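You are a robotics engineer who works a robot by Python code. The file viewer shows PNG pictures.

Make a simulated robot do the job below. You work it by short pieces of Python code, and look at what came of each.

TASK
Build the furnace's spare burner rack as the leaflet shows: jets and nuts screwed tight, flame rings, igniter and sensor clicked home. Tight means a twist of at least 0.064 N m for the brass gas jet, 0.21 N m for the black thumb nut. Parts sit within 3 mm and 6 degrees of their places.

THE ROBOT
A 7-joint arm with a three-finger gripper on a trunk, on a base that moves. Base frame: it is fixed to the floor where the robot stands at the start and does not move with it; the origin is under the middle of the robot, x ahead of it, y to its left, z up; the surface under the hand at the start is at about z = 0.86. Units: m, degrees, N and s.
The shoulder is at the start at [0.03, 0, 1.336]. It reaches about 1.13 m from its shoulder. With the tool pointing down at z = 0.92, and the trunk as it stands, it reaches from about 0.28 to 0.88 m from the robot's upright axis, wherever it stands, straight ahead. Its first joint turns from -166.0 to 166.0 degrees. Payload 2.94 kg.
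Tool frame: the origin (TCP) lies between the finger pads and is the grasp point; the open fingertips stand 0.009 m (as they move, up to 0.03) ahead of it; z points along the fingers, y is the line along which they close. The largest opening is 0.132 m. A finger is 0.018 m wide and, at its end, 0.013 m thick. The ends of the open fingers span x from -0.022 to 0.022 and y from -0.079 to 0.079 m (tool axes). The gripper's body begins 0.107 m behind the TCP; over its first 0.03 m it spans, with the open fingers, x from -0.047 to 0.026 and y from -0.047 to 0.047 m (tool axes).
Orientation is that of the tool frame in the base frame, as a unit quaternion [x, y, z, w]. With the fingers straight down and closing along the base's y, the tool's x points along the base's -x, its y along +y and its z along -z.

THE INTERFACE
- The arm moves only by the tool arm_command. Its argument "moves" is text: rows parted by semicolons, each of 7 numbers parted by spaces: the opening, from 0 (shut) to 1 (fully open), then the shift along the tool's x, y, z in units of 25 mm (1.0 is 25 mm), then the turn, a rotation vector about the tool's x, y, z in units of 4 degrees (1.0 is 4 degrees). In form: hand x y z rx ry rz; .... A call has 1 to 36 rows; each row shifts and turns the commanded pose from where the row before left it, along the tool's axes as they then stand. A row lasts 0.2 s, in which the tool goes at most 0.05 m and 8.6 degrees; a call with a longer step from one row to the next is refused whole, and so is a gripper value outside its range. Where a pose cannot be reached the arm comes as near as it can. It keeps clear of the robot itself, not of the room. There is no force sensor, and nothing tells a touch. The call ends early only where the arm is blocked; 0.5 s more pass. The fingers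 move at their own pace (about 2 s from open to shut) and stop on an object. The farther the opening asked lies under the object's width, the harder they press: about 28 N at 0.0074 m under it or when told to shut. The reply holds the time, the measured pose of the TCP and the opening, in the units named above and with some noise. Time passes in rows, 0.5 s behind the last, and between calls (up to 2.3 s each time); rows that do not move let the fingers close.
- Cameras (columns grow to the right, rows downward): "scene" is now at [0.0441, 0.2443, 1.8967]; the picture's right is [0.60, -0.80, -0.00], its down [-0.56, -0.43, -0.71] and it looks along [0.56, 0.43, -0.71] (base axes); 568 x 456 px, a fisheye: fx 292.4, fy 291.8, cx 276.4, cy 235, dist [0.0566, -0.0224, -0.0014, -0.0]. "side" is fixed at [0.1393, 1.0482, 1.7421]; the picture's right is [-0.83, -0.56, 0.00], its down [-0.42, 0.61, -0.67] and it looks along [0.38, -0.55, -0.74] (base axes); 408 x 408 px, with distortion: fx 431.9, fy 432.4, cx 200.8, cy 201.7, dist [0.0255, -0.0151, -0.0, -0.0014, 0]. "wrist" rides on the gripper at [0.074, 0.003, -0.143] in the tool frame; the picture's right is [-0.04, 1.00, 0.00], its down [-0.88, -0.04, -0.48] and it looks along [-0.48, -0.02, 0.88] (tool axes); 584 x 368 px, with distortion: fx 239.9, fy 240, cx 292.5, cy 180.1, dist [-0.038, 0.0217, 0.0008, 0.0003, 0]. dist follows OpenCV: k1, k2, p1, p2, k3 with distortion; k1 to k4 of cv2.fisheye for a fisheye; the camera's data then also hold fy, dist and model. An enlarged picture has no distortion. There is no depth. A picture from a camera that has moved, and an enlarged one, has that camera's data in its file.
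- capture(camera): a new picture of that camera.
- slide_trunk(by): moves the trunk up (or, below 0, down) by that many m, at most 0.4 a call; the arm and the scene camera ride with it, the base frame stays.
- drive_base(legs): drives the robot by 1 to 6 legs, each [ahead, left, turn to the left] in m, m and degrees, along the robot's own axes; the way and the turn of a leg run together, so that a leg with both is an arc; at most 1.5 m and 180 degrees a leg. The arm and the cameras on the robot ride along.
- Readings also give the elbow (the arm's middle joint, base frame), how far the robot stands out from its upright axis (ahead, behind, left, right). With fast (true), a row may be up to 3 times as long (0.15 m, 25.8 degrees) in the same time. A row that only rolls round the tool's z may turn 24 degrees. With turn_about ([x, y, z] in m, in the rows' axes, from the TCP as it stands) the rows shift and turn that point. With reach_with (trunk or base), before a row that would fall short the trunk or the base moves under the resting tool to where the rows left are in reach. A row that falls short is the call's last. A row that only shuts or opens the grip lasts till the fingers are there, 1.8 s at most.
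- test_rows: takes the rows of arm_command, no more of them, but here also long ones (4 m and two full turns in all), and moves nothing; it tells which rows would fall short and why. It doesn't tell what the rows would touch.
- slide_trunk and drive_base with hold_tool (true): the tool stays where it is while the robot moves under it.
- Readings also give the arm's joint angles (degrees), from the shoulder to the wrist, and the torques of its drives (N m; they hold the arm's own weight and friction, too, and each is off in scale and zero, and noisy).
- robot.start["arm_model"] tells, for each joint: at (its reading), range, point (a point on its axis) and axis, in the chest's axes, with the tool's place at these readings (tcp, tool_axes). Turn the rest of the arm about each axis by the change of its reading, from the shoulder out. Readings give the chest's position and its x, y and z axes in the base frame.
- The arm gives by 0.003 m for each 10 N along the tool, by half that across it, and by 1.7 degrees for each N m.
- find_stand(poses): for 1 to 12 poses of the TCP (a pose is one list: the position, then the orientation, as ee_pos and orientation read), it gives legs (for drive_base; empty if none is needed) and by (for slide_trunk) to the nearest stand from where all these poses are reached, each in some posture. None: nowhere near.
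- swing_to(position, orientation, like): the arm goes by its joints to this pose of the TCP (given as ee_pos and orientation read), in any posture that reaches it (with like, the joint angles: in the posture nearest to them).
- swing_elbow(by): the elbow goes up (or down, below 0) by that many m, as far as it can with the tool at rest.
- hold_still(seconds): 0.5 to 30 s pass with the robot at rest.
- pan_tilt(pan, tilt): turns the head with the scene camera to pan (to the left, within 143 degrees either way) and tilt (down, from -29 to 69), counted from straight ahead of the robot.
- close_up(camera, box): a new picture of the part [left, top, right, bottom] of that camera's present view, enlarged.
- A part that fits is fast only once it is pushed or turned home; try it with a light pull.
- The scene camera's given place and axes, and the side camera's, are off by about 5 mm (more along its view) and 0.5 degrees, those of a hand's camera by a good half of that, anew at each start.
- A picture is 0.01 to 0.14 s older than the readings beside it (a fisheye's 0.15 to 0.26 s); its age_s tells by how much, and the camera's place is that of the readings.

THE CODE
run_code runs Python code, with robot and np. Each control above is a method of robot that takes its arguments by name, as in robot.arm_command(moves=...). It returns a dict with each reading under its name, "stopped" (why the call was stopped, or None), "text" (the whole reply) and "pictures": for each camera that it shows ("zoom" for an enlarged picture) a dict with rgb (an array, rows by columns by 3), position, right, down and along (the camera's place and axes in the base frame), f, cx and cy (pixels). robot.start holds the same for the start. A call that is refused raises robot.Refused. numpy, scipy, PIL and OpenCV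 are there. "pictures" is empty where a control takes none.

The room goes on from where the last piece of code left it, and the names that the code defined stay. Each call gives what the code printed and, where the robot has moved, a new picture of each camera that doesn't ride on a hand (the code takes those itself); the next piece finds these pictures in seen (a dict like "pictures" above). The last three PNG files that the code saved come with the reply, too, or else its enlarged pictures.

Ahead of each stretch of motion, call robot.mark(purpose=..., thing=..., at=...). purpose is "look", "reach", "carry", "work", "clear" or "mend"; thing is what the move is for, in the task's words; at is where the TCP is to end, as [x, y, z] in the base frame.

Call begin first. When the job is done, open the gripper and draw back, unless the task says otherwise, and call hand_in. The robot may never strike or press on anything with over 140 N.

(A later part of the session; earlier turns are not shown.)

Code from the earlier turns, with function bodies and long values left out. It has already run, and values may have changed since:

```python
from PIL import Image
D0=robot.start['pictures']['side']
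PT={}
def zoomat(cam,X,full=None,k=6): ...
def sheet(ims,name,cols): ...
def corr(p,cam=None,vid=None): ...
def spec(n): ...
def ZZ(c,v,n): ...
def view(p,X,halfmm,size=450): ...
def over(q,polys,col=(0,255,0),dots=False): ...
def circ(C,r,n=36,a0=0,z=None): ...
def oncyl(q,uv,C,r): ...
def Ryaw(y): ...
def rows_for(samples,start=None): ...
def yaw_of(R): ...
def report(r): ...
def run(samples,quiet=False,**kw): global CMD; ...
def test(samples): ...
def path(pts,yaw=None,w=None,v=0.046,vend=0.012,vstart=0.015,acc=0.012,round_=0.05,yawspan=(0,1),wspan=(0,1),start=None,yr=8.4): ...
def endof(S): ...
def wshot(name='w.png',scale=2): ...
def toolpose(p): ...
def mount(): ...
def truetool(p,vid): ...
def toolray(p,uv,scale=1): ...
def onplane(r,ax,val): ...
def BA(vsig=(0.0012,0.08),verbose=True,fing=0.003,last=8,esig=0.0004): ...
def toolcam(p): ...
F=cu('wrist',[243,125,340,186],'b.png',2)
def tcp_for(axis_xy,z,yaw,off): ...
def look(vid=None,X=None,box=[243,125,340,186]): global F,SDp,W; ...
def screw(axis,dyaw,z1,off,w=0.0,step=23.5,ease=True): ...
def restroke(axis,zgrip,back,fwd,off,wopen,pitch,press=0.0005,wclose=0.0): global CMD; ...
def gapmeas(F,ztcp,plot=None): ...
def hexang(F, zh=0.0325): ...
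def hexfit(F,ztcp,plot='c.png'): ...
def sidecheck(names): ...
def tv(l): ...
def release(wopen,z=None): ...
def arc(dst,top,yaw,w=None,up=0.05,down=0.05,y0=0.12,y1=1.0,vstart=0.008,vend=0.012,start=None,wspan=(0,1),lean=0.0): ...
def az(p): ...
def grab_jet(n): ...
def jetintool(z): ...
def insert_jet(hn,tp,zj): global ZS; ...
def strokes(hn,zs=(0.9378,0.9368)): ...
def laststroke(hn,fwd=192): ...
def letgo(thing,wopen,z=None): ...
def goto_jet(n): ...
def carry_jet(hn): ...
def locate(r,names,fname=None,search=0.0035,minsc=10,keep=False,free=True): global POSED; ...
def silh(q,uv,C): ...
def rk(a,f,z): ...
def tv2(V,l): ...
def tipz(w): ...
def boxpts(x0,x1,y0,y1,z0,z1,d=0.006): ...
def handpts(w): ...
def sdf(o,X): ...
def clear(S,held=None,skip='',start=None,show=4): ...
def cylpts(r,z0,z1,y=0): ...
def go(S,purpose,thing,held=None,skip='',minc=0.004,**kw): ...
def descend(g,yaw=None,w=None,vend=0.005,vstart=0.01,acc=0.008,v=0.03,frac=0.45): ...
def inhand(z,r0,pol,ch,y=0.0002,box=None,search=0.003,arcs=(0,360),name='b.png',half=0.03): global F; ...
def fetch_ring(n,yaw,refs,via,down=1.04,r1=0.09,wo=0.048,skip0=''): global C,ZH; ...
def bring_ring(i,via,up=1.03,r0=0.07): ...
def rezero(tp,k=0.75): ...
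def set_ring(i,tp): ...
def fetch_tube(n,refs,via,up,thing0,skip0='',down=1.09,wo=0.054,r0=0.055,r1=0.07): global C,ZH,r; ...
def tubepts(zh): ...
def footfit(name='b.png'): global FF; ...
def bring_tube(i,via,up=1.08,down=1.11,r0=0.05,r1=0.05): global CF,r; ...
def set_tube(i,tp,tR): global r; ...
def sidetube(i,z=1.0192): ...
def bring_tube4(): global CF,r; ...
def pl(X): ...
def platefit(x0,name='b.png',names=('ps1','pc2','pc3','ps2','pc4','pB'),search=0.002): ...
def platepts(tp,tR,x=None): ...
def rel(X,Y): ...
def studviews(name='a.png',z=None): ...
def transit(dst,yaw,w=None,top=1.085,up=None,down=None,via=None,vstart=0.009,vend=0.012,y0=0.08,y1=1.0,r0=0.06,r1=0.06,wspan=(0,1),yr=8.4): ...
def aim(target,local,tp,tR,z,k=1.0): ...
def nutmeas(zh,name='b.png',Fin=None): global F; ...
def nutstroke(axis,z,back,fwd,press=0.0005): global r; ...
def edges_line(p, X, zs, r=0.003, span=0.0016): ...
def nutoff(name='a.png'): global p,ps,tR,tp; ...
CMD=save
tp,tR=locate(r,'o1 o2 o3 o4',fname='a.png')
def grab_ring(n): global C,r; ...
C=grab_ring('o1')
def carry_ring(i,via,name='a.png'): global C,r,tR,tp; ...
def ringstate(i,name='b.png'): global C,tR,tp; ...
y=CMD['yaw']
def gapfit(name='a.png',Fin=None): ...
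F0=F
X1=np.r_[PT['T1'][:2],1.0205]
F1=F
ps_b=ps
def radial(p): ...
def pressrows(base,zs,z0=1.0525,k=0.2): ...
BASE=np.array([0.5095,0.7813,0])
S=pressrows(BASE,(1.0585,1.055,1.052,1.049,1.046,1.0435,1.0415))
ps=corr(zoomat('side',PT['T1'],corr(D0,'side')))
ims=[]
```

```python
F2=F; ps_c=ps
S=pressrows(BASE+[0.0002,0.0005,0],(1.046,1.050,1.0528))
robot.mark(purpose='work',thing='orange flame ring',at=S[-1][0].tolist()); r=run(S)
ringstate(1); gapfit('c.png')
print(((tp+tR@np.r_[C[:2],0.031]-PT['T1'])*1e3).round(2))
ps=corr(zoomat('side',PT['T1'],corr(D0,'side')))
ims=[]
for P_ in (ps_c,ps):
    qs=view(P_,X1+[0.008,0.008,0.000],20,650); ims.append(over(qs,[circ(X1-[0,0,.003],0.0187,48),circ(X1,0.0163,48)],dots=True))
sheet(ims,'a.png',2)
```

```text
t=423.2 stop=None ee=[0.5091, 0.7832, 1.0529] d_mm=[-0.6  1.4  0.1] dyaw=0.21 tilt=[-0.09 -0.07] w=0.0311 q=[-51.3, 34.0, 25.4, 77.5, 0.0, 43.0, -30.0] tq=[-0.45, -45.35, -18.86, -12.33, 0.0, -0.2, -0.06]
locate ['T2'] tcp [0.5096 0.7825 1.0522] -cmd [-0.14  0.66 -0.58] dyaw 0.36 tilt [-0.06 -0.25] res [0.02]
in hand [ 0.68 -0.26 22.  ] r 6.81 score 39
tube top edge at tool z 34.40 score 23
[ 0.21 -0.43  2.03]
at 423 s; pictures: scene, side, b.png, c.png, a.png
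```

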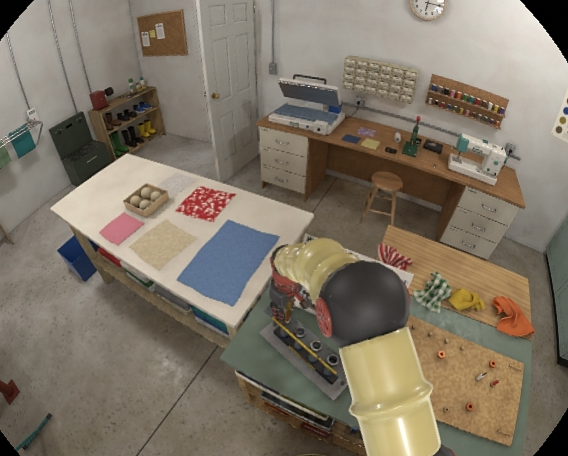

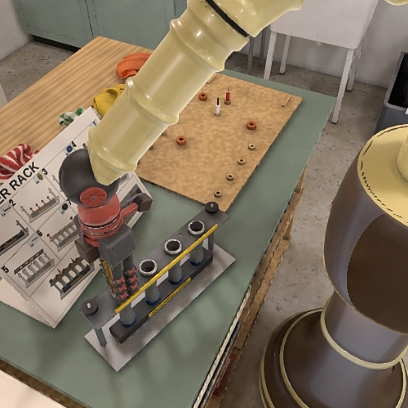

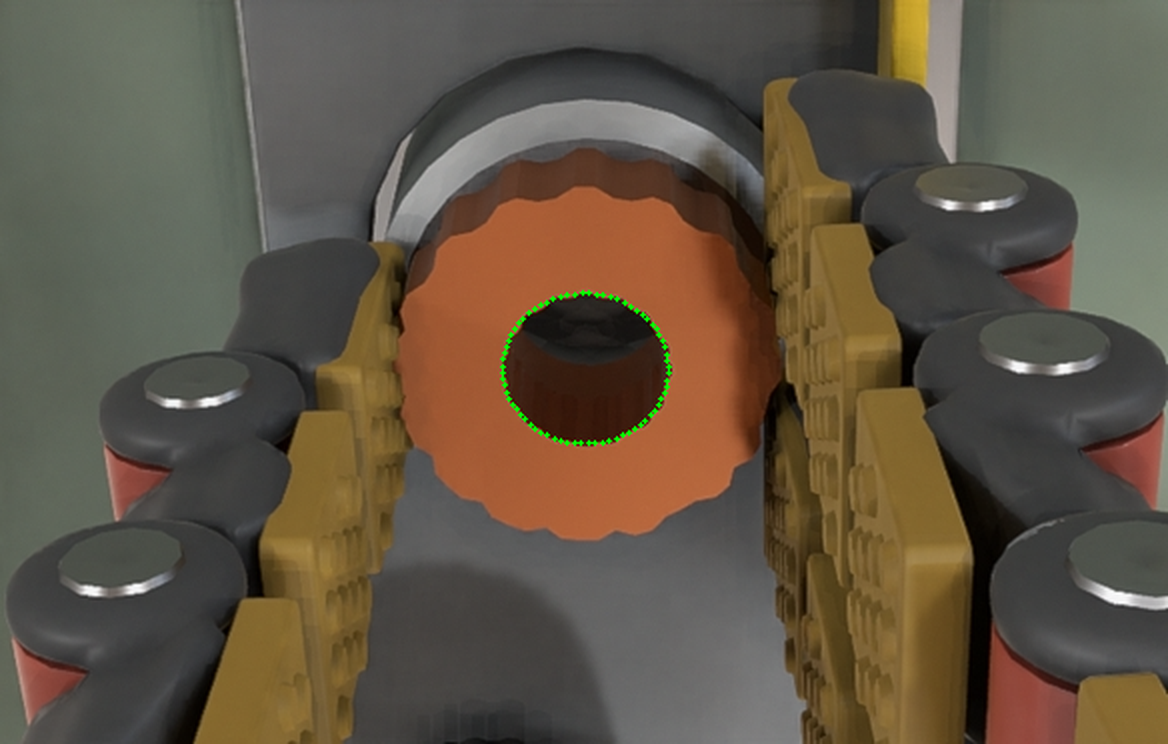

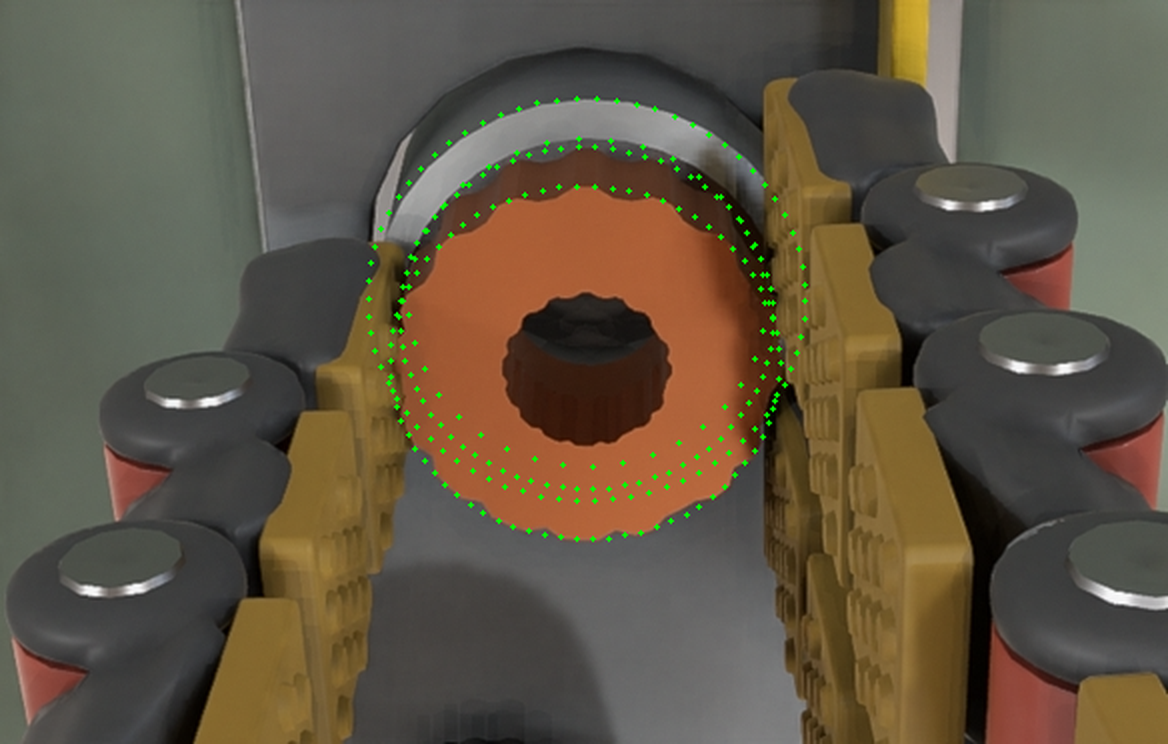

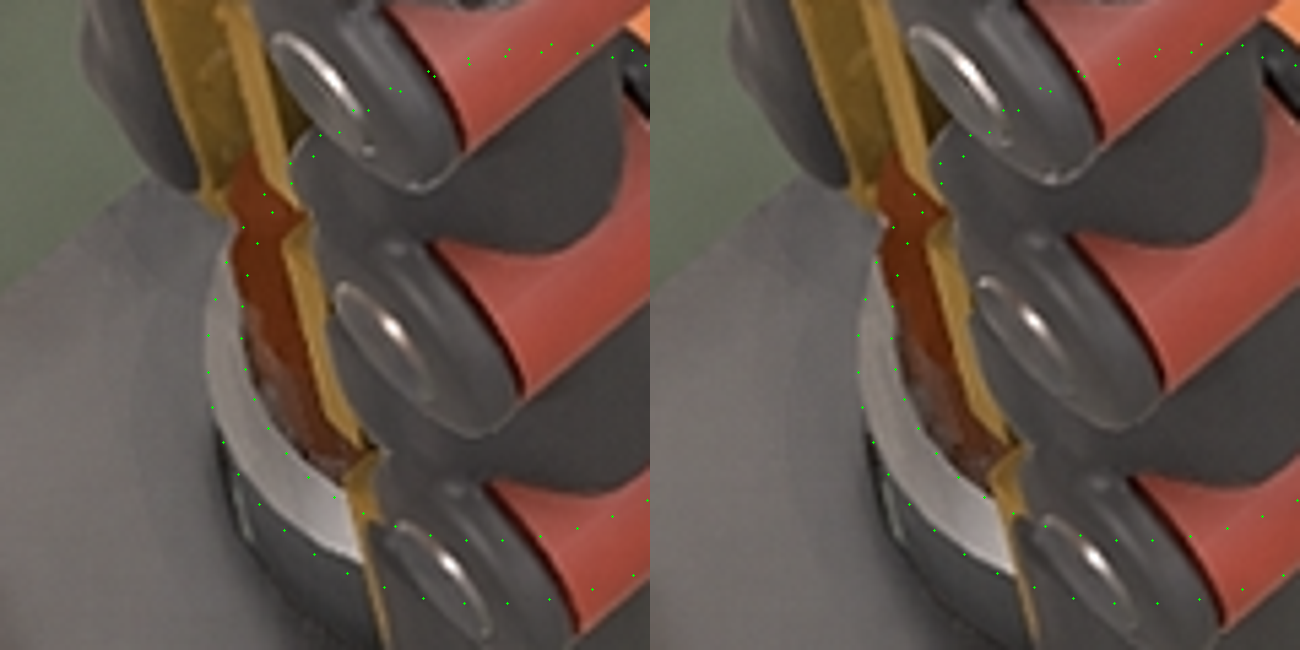

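```python
S=pressrows(BASE+[0.0002,0.0005,0],(1.0553,))
robot.mark(purpose='work',thing='orange flame ring',at=S[-1][0].tolist()); r=run(S)
ringstate(1); gapfit('c.png')
print(((tp+tR@np.r_[C[:2],0.031]-PT['T1'])*1e3).round(2))
ps=corr(zoomat('side',PT['T1'],corr(D0,'side')))
qs=view(ps,X1+[0.008,0.008,0.000],20,650)
im1=over(qs,[circ(X1-[0,0,.003],0.0187,48),circ(X1,0.0163,48)],dots=True)
w2=r['width']/2
im2=over(qs,[circ(tp+tR@np.r_[C[:2],0.031],0.0156,48),tp+np.array([[x,-w2,0.030] for x in np.linspace(-.009,.009,10)])@tR.T,tp+np.array([[-0.022,w2,z] for z in np.linspace(0.02,.030,6)])@tR.T],dots=True)
sheet([im1,im2],'a.png',2)
```

```text
t=423.9 stop=None ee=[0.5097, 0.7828, 1.0549] d_mm=[ 0.   1.  -0.4] dyaw=0.21 tilt=[-0.1  -0.24] w=0.0311 q=[-51.3, 33.9, 25.3, 77.4, 0.0, 43.3, -30.0] tq=[-0.89, -44.7, -19.1, -13.68, -0.02, -0.03, 0.06]
locate ['T2'] tcp [0.5094 0.7827 1.0546] -cmd [-0.28  0.91 -0.69] dyaw 0.41 tilt [-0.14 -0.26] res [0.01]
in hand [ 0.67 -0.26 22.  ] r 6.81 score 40
tube top edge at tool z 37.30 score 25
[ 0.02 -0.18  4.41]
at 424 s; pictures: scene, side, b.png, c.png, a.png
```

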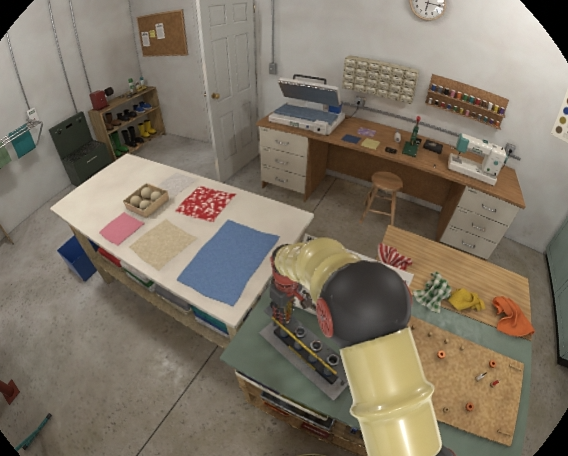

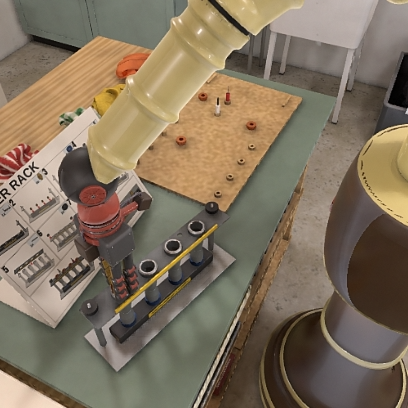

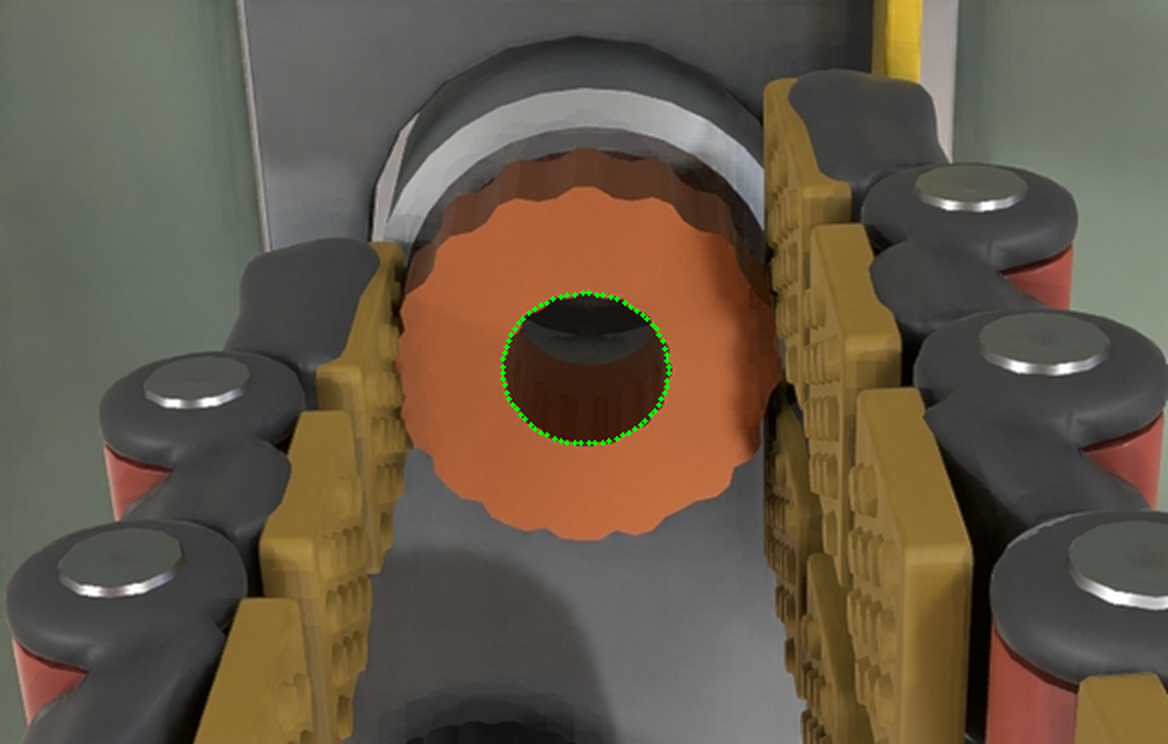

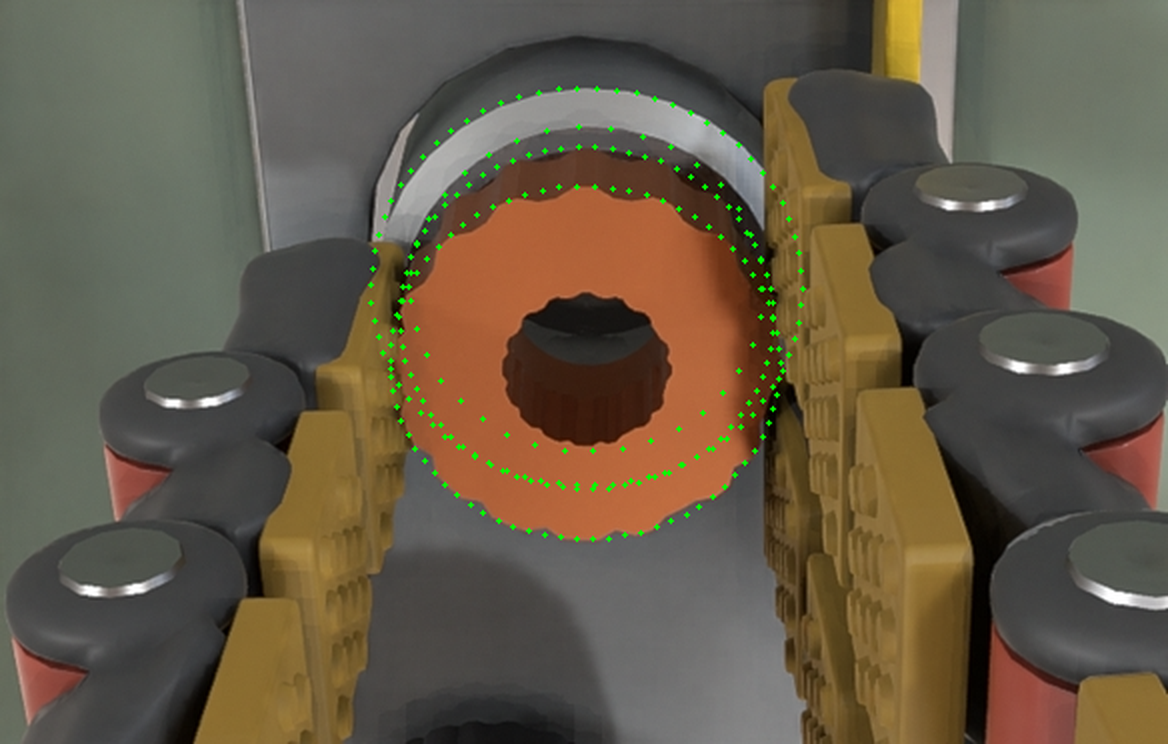

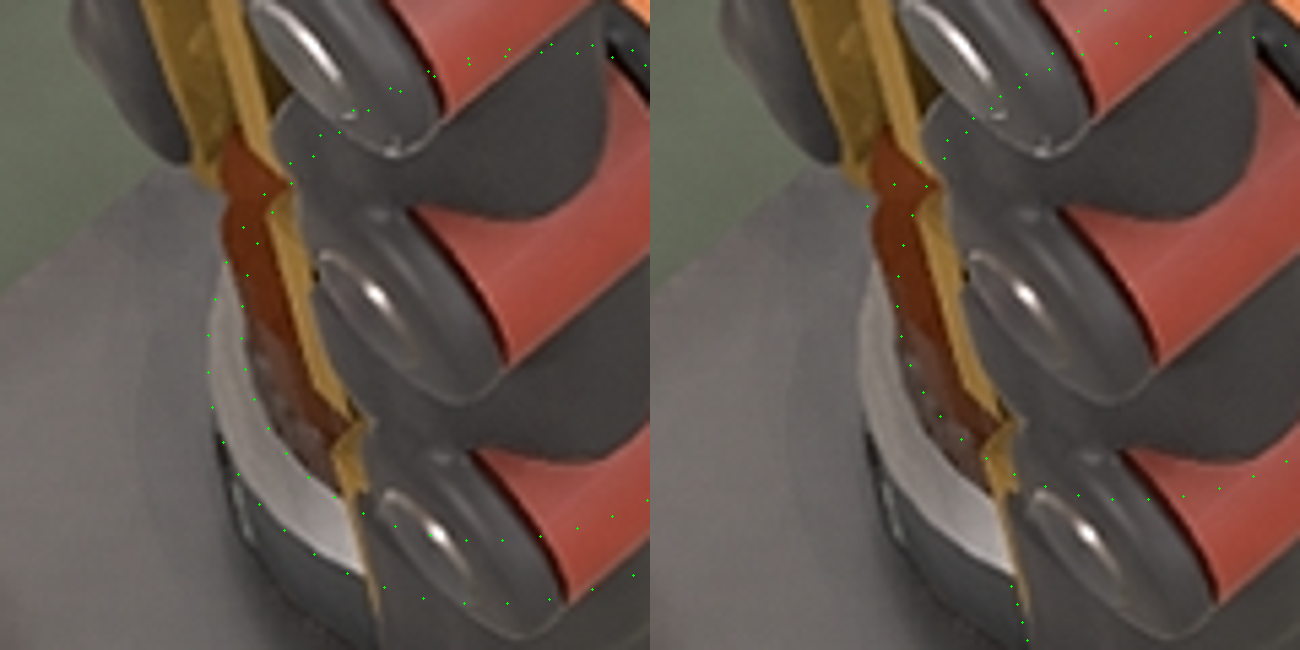

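```python
b=CMD['p'].copy(); b[1]-=0.0002
S=[(np.r_[b[:2],1.0518],y,0.),(np.r_[b[:2],1.0518],y,0.0355)]
robot.mark(purpose='mend',thing='orange flame ring',at=[*b[:2],1.0545]); r=run(S)
ringstate(1); gapfit('c.png'); Frest=F
ps_r=corr(zoomat('side',PT['T1'],corr(D0,'side')))
qs=view(ps_r,X1+[0.008,0.008,0.000],20,650)
sheet([over(qs,[circ(X1-[0,0,.003],0.0187,48),circ(X1,0.0163,48)],dots=True),Image.fromarray(view(ps_r,X1,35,650)['rgb'])],'a.png',2)
```

```text
t=424.8 stop=None ee=[0.5091, 0.7818, 1.0522] d_mm=[-0.6  0.2  0.4] dyaw=0.21 tilt=[-0.17 -0.15] w=0.0359 q=[-51.4, 34.2, 25.4, 77.3, 0.0, 43.0, -29.9] tq=[-1.19, -44.64, -19.39, -12.89, -0.12, -0.26, 0.06]
locate ['T2'] tcp [0.509  0.7829 1.052 ] -cmd [-0.73  1.31  0.2 ] dyaw 0.33 tilt [-0.12 -0.31] res [0.02]
in hand [ 0.4  -0.36 22.  ] r 6.83 score 39
tube top edge at tool z 35.10 score 27
at 425 s; pictures: scene, side, b.png, c.png, a.png
```

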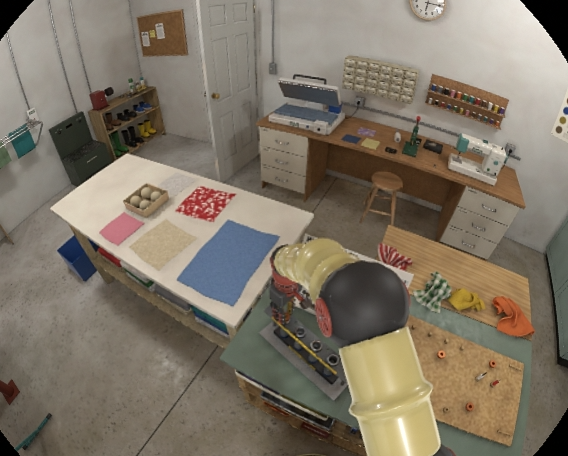

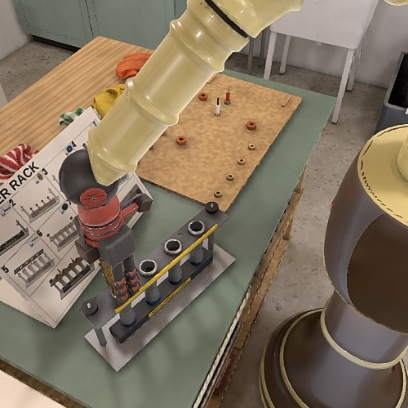

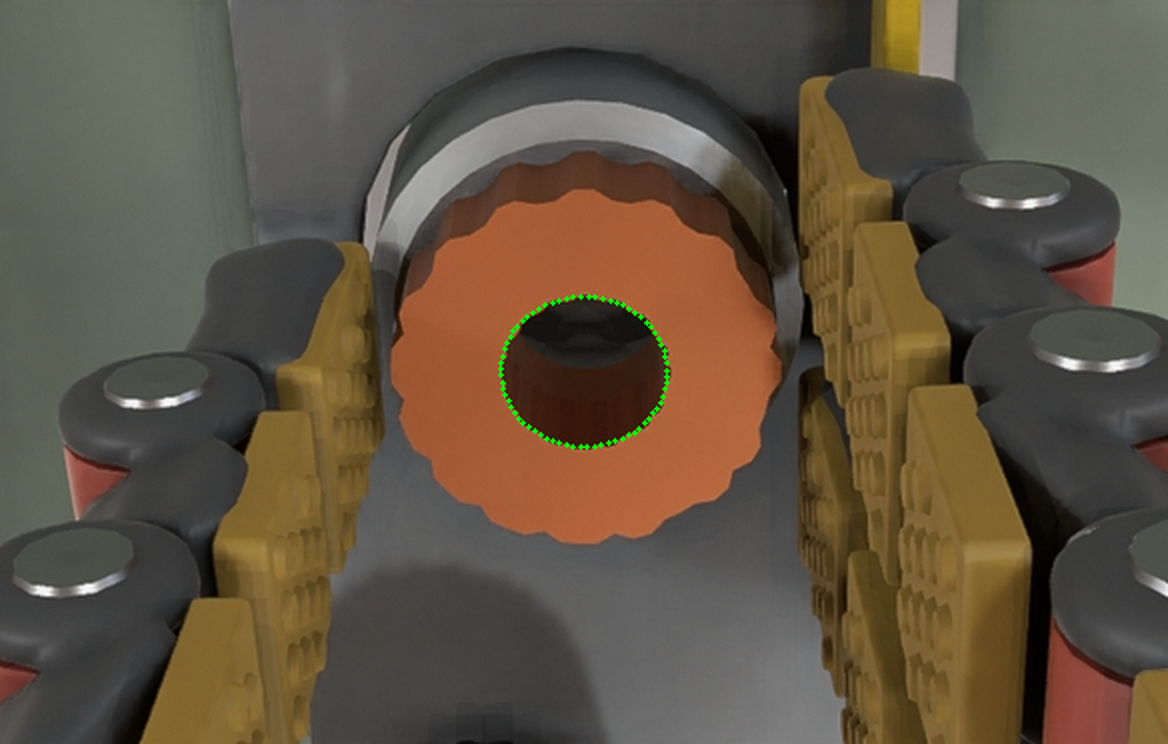

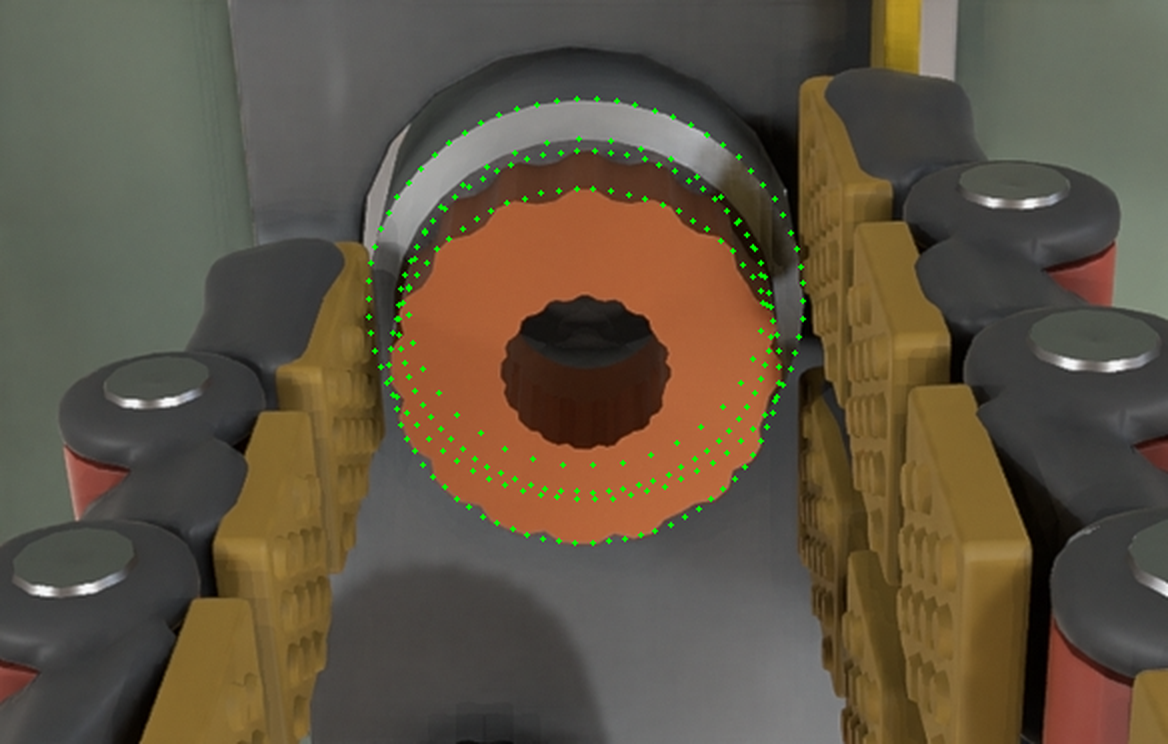

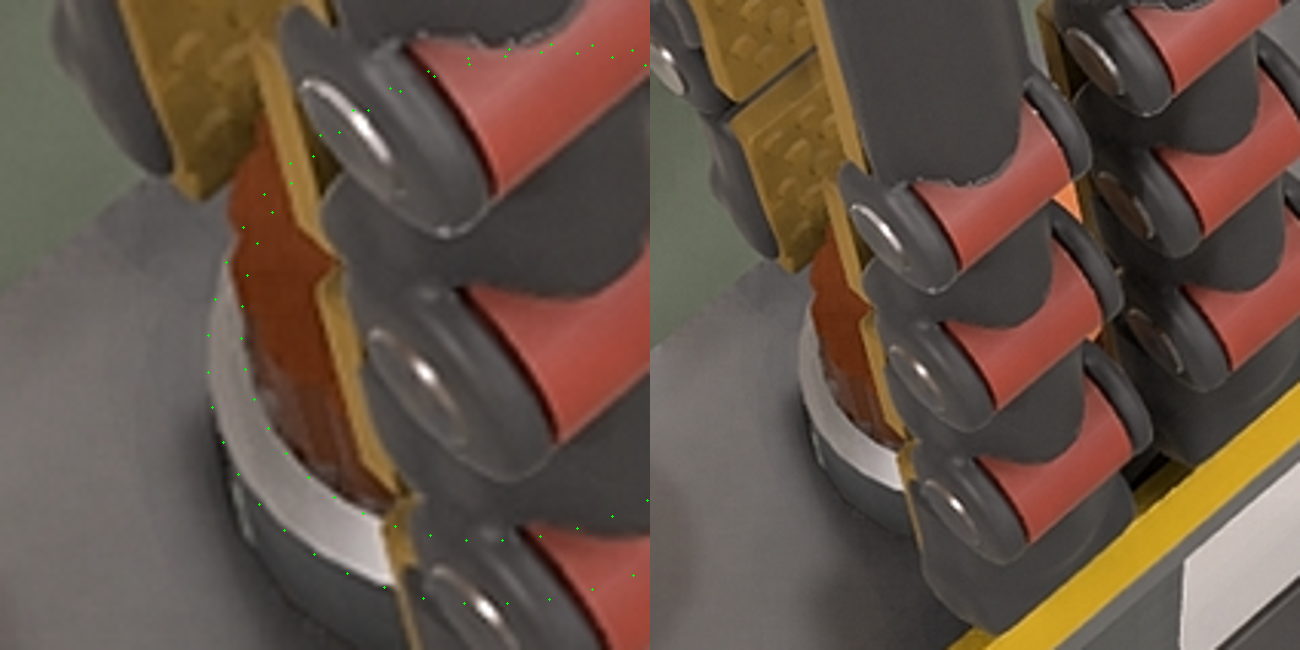

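```python
ZO=0.025
b=CMD['p'].copy(); b[1]-=0.0002; b[2]=1.0552
S=[(b,y,0.0355),(b,y,0.)]
robot.mark(purpose='mend',thing='orange flame ring',at=b.tolist()); r=run(S)
ringstate(1)
S=pressrows(BASE+[0,0.0002,0],(1.0525,1.050,1.048),z0=1.055,k=0.17)
robot.mark(purpose='work',thing='orange flame ring',at=S[-1][0].tolist()); r=run(S)
ringstate(1); gapfit('c.png')
print(((tp+tR@np.r_[C[:2],ZO+0.009]-PT['T1'])*1e3).round(2))
ps=corr(zoomat('side',PT['T1'],corr(D0,'side')))
ims=[]
for P_ in (ps_r,ps):
    qs=view(P_,X1+[0.008,0.008,0.000],20,650); ims.append(over(qs,[circ(X1-[0,0,.003],0.0187,48),circ(X1,0.0163,48)],dots=True))
sheet(ims,'a.png',2)
```

```text
t=425.9 stop=None ee=[0.5101, 0.7827, 1.056] d_mm=[0.4 1.3 0.8] dyaw=0.21 tilt=[-0.17 -0.15] w=0.031 q=[-51.3, 34.0, 25.3, 77.3, 0.1, 43.4, -30.0] tq=[-0.89, -45.7, -19.06, -12.64, -0.1, -0.32, 0.0]
locate ['T2'] tcp [0.5094 0.7825 1.0559] -cmd [-0.34  1.08  0.68] dyaw 0.40 tilt [-0.21 -0.32] res [0.01]
in hand [ 0.08 -0.27 25.  ] r 6.81 score 39
t=426.7 stop=None ee=[0.5098, 0.7827, 1.0549] d_mm=[1.  2.1 6.9] dyaw=0.30 tilt=[-0.09 -0.07] w=0.031 q=[-51.3, 34.2, 25.3, 77.2, 0.1, 43.1, -30.0] tq=[0.23, -34.39, -13.35, -8.92, -0.09, -0.27, 0.05]
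locate ['T2'] tcp [0.5094 0.7823 1.0543] -cmd [0.63 1.74 6.35] dyaw 0.21 tilt [-0.13 -0.17] res [0.01]
in hand [ 0.08 -0.26 25.  ] r 6.81 score 38
tube top edge at tool z 36.55 score 27
[0.08 0.04 1.15]
at 427 s; pictures: scene, side, b.png, c.png, a.png
```

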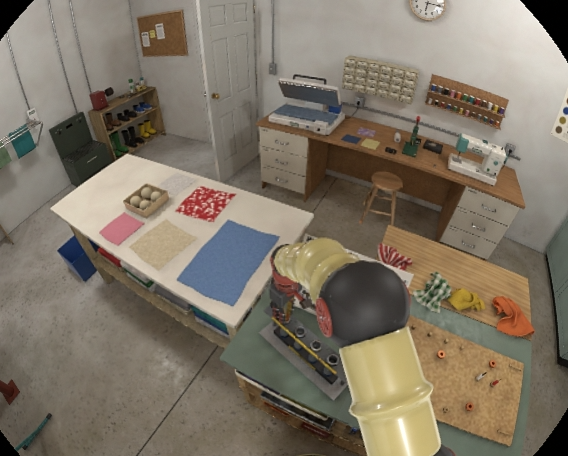

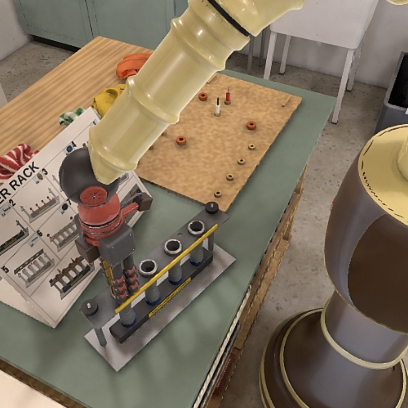

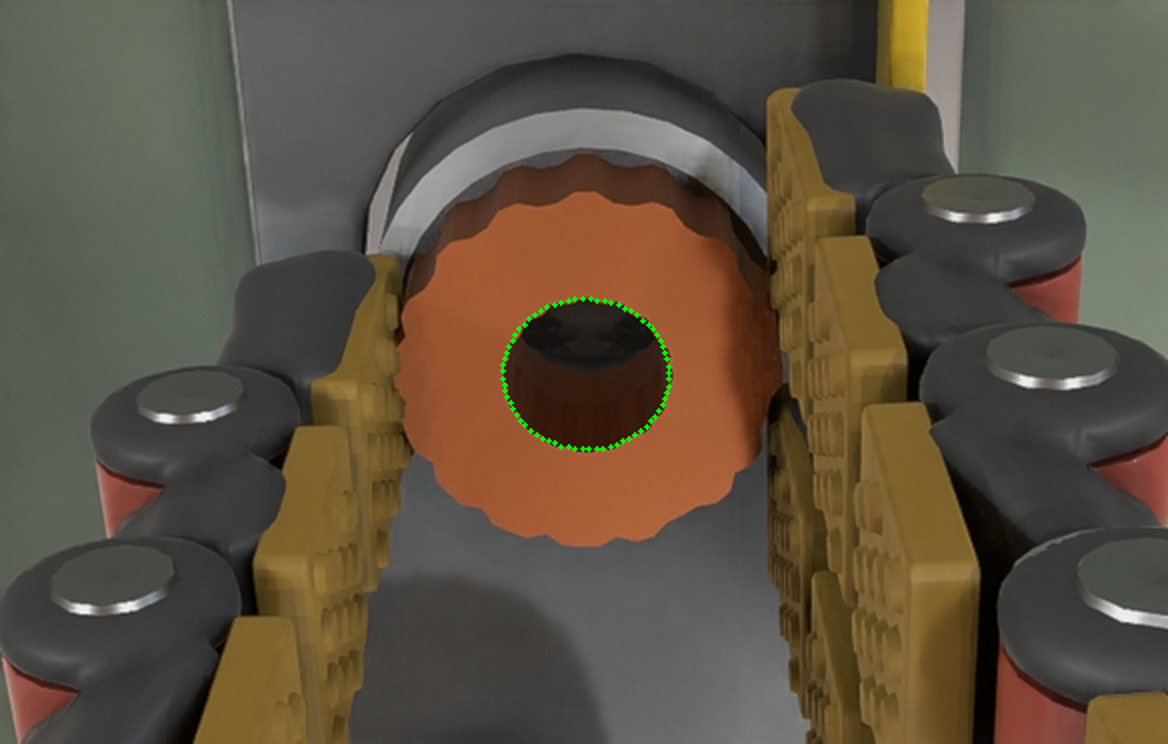

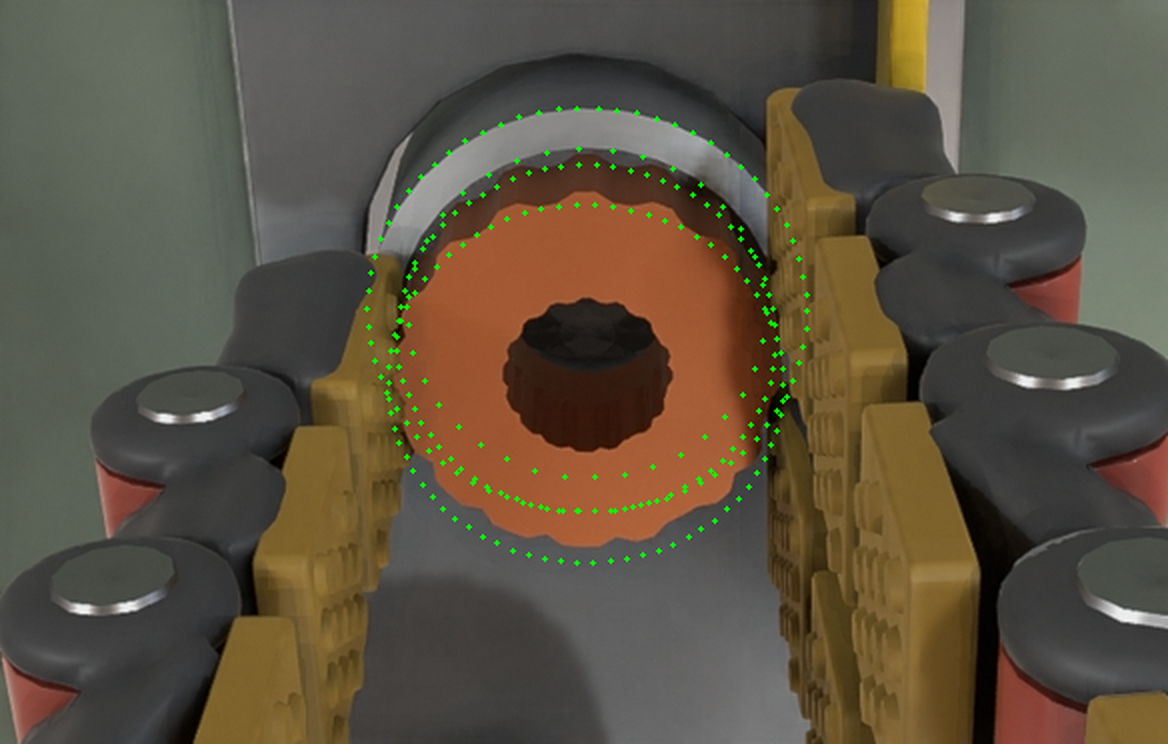

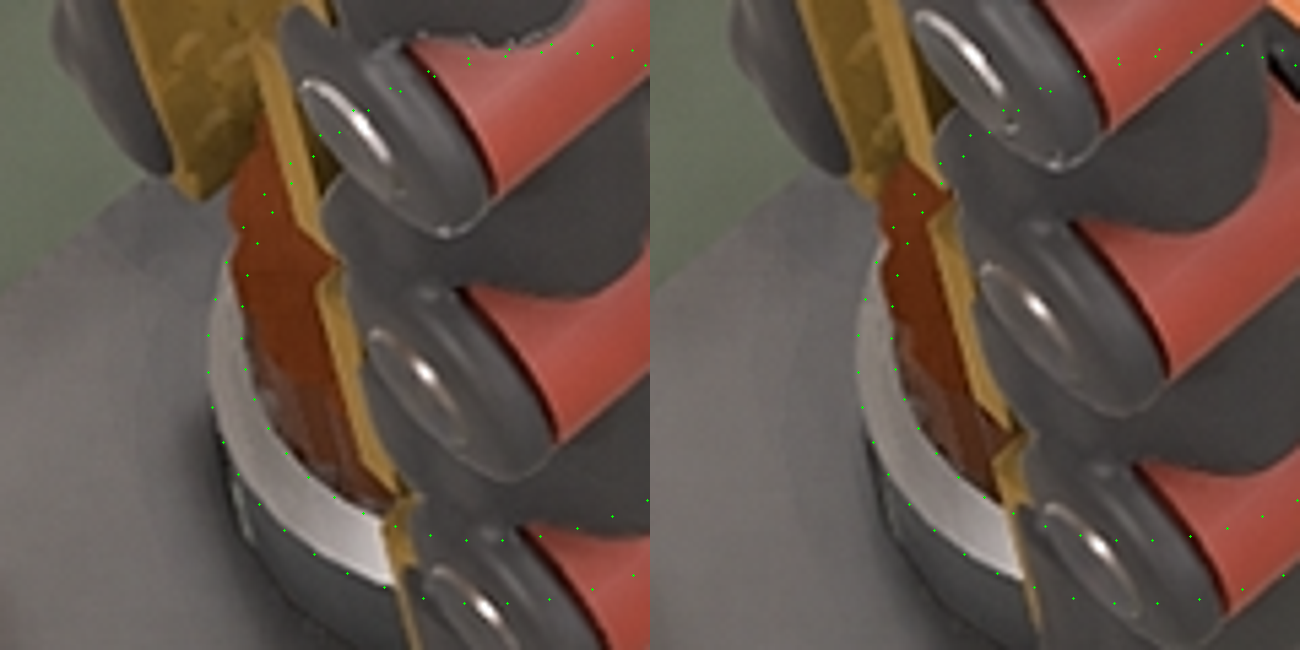

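```python
def gap(name=None):
    import io,contextlib
    with contextlib.redirect_stdout(io.StringIO()): z=gapfit(name or 'x.png')
    return (z-ZO)*1e3-11.0
S=pressrows(BASE+[0,0.0002,0],(1.0452,),z0=1.055,k=0.17)
robot.mark(purpose='work',thing='orange flame ring',at=S[-1][0].tolist()); r=run(S)
ringstate(1); print('gap',gap(),((tp+tR@np.r_[C[:2],ZO+0.009]-PT['T1'])*1e3).round(2))
ps_c=corr(zoomat('side',PT['T1'],corr(D0,'side')))
S=pressrows(BASE+[0.0001,0.0004,0],(1.050,1.0545,1.0572),z0=1.055,k=0.17)
robot.mark(purpose='work',thing='orange flame ring',at=S[-1][0].tolist()); r=run(S)
ringstate(1); print('gap',gap('c.png'),((tp+tR@np.r_[C[:2],ZO+0.009]-PT['T1'])*1e3).round(2))
ps=corr(zoomat('side',PT['T1'],corr(D0,'side')))
ims=[]
for P_ in (ps_c,ps):
    qs=view(P_,X1+[0.008,0.008,0.000],20,650); ims.append(over(qs,[circ(X1-[0,0,.003],0.0187,48),circ(X1,0.0163,48)],dots=True))
sheet(ims,'a.png',2)
```

```text
t=427.1 stop=None ee=[0.51, 0.7827, 1.0548] d_mm=[1.5 2.5 9.6] dyaw=0.30 tilt=[-0.09 -0.07] w=0.031 q=[-51.3, 34.3, 25.3, 77.0, 0.1, 43.2, -30.0] tq=[-0.26, -31.14, -11.86, -8.94, -0.27, -0.54, -0.1]
locate ['T2'] tcp [0.5096 0.7824 1.0542] -cmd [1.16 2.17 9.03] dyaw 0.18 tilt [-0.1  -0.15] res [0.01]
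in hand [ 0.07 -0.27 25.  ] r 6.81 score 39
gap 0.6000000000002981 [0.33 0.13 1.03]
t=428.1 stop=None ee=[0.5082, 0.7828, 1.0577] d_mm=[-1.4  1.1  0.5] dyaw=0.21 tilt=[-0.19 -0.31] w=0.031 q=[-51.4, 33.8, 25.3, 77.4, 0.0, 43.5, -29.9] tq=[-1.34, -46.35, -19.16, -12.93, -0.04, -0.14, 0.03]
locate ['T2'] tcp [0.5093 0.7826 1.0572] -cmd [-0.29  0.87 -0.01] dyaw 0.20 tilt [-0.1  -0.33] res [0.02]
in hand [ 0.03 -0.27 25.  ] r 6.83 score 39
gap 0.6500000000003059 [0.04 0.26 3.99]
at 428 s; pictures: scene, side, b.png, c.png, a.png
```

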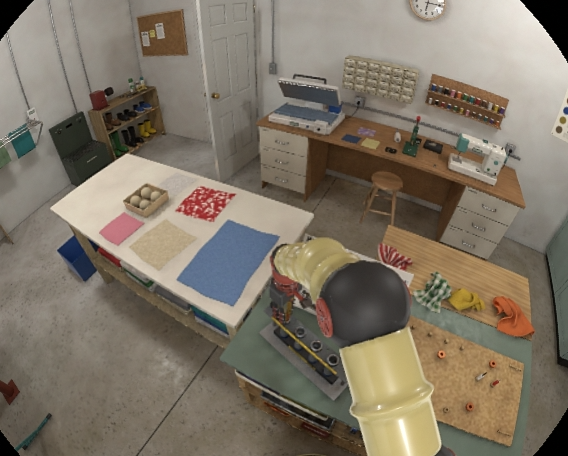

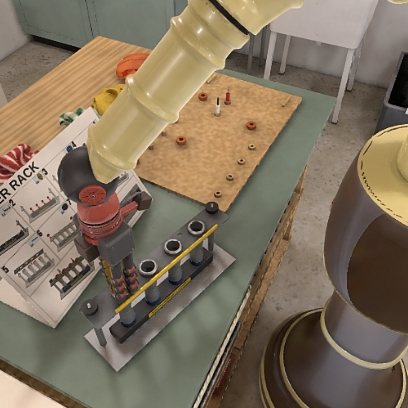

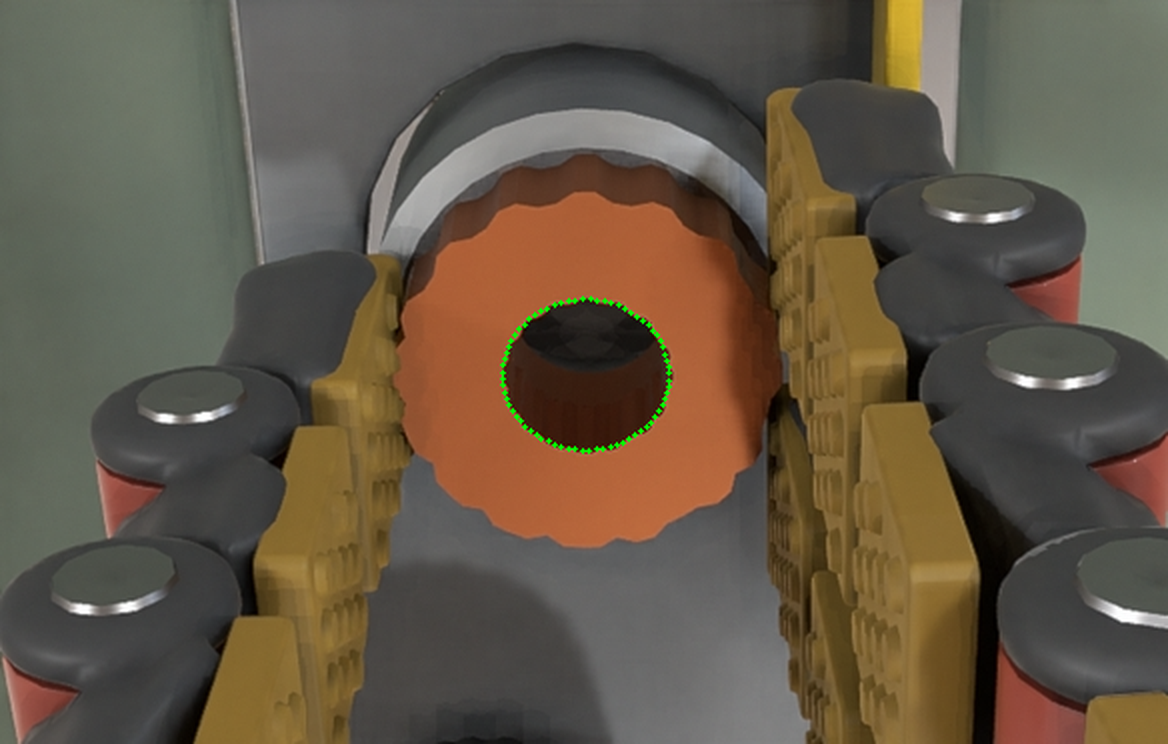

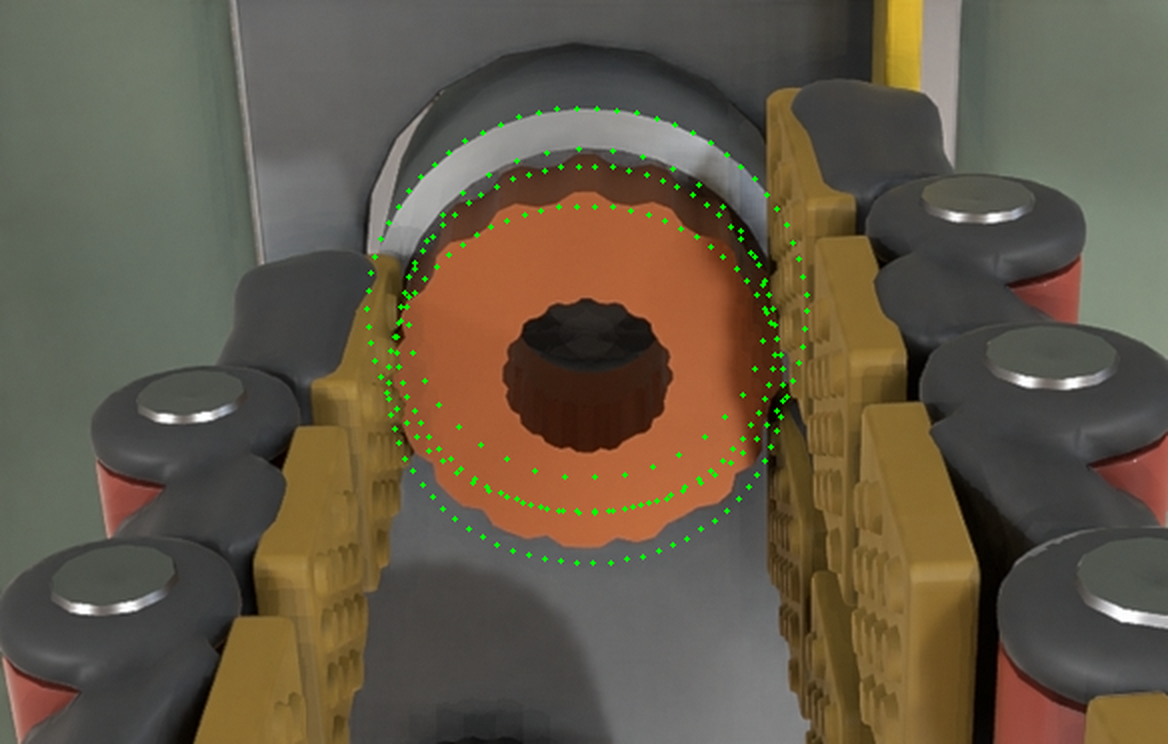

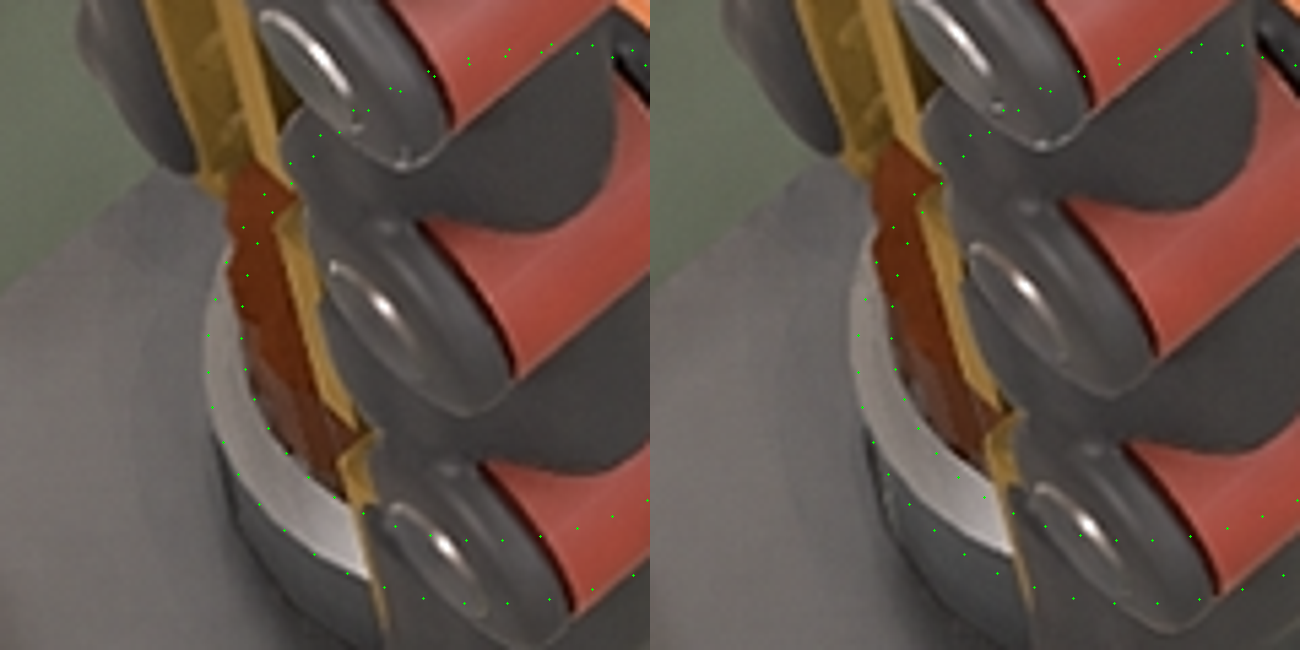

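```python
b=np.r_[BASE[:2]+[0.0001,0.0003],1.0532]
S=[(b+[0,0,0.0015],y,0.),(b,y,0.),(b,y,0.040)]
robot.mark(purpose='clear',thing='orange flame ring',at=b.tolist()); r=run(S)
ringstate(1); print('gap',gap('c.png'),((tp+tR@np.r_[C[:2],ZO+0.009]-PT['T1'])*1e3).round(2))
ps=corr(zoomat('side',PT['T1'],corr(D0,'side')))
ims=[]
for P_ in (ps_r,ps):
    qs=view(P_,X1+[0.008,0.008,0.000],20,650); ims.append(over(qs,[circ(X1-[0,0,.003],0.0187,48),circ(X1,0.0163,48)],dots=True))
sheet(ims,'a.png',2)
```

```text
t=429.3 stop=None ee=[0.5092, 0.7821, 1.0537] d_mm=[-0.4  0.5  0.5] dyaw=0.30 tilt=[-0.36 -0.46] w=0.0398 q=[-51.3, 34.1, 25.3, 77.2, 0.0, 43.4, -30.0] tq=[-0.3, -43.93, -18.86, -13.21, 0.01, -0.11, -0.06]
locate ['T2'] tcp [0.5093 0.7826 1.0533] -cmd [-0.29  0.99  0.09] dyaw 0.32 tilt [-0.18 -0.44] res [0.02]
in hand [-0.19 -0.18 25.  ] r 6.84 score 41
gap 0.8500000000003123 [-0.07  0.45  0.09]
at 429 s; pictures: scene, side, b.png, c.png, a.png
```

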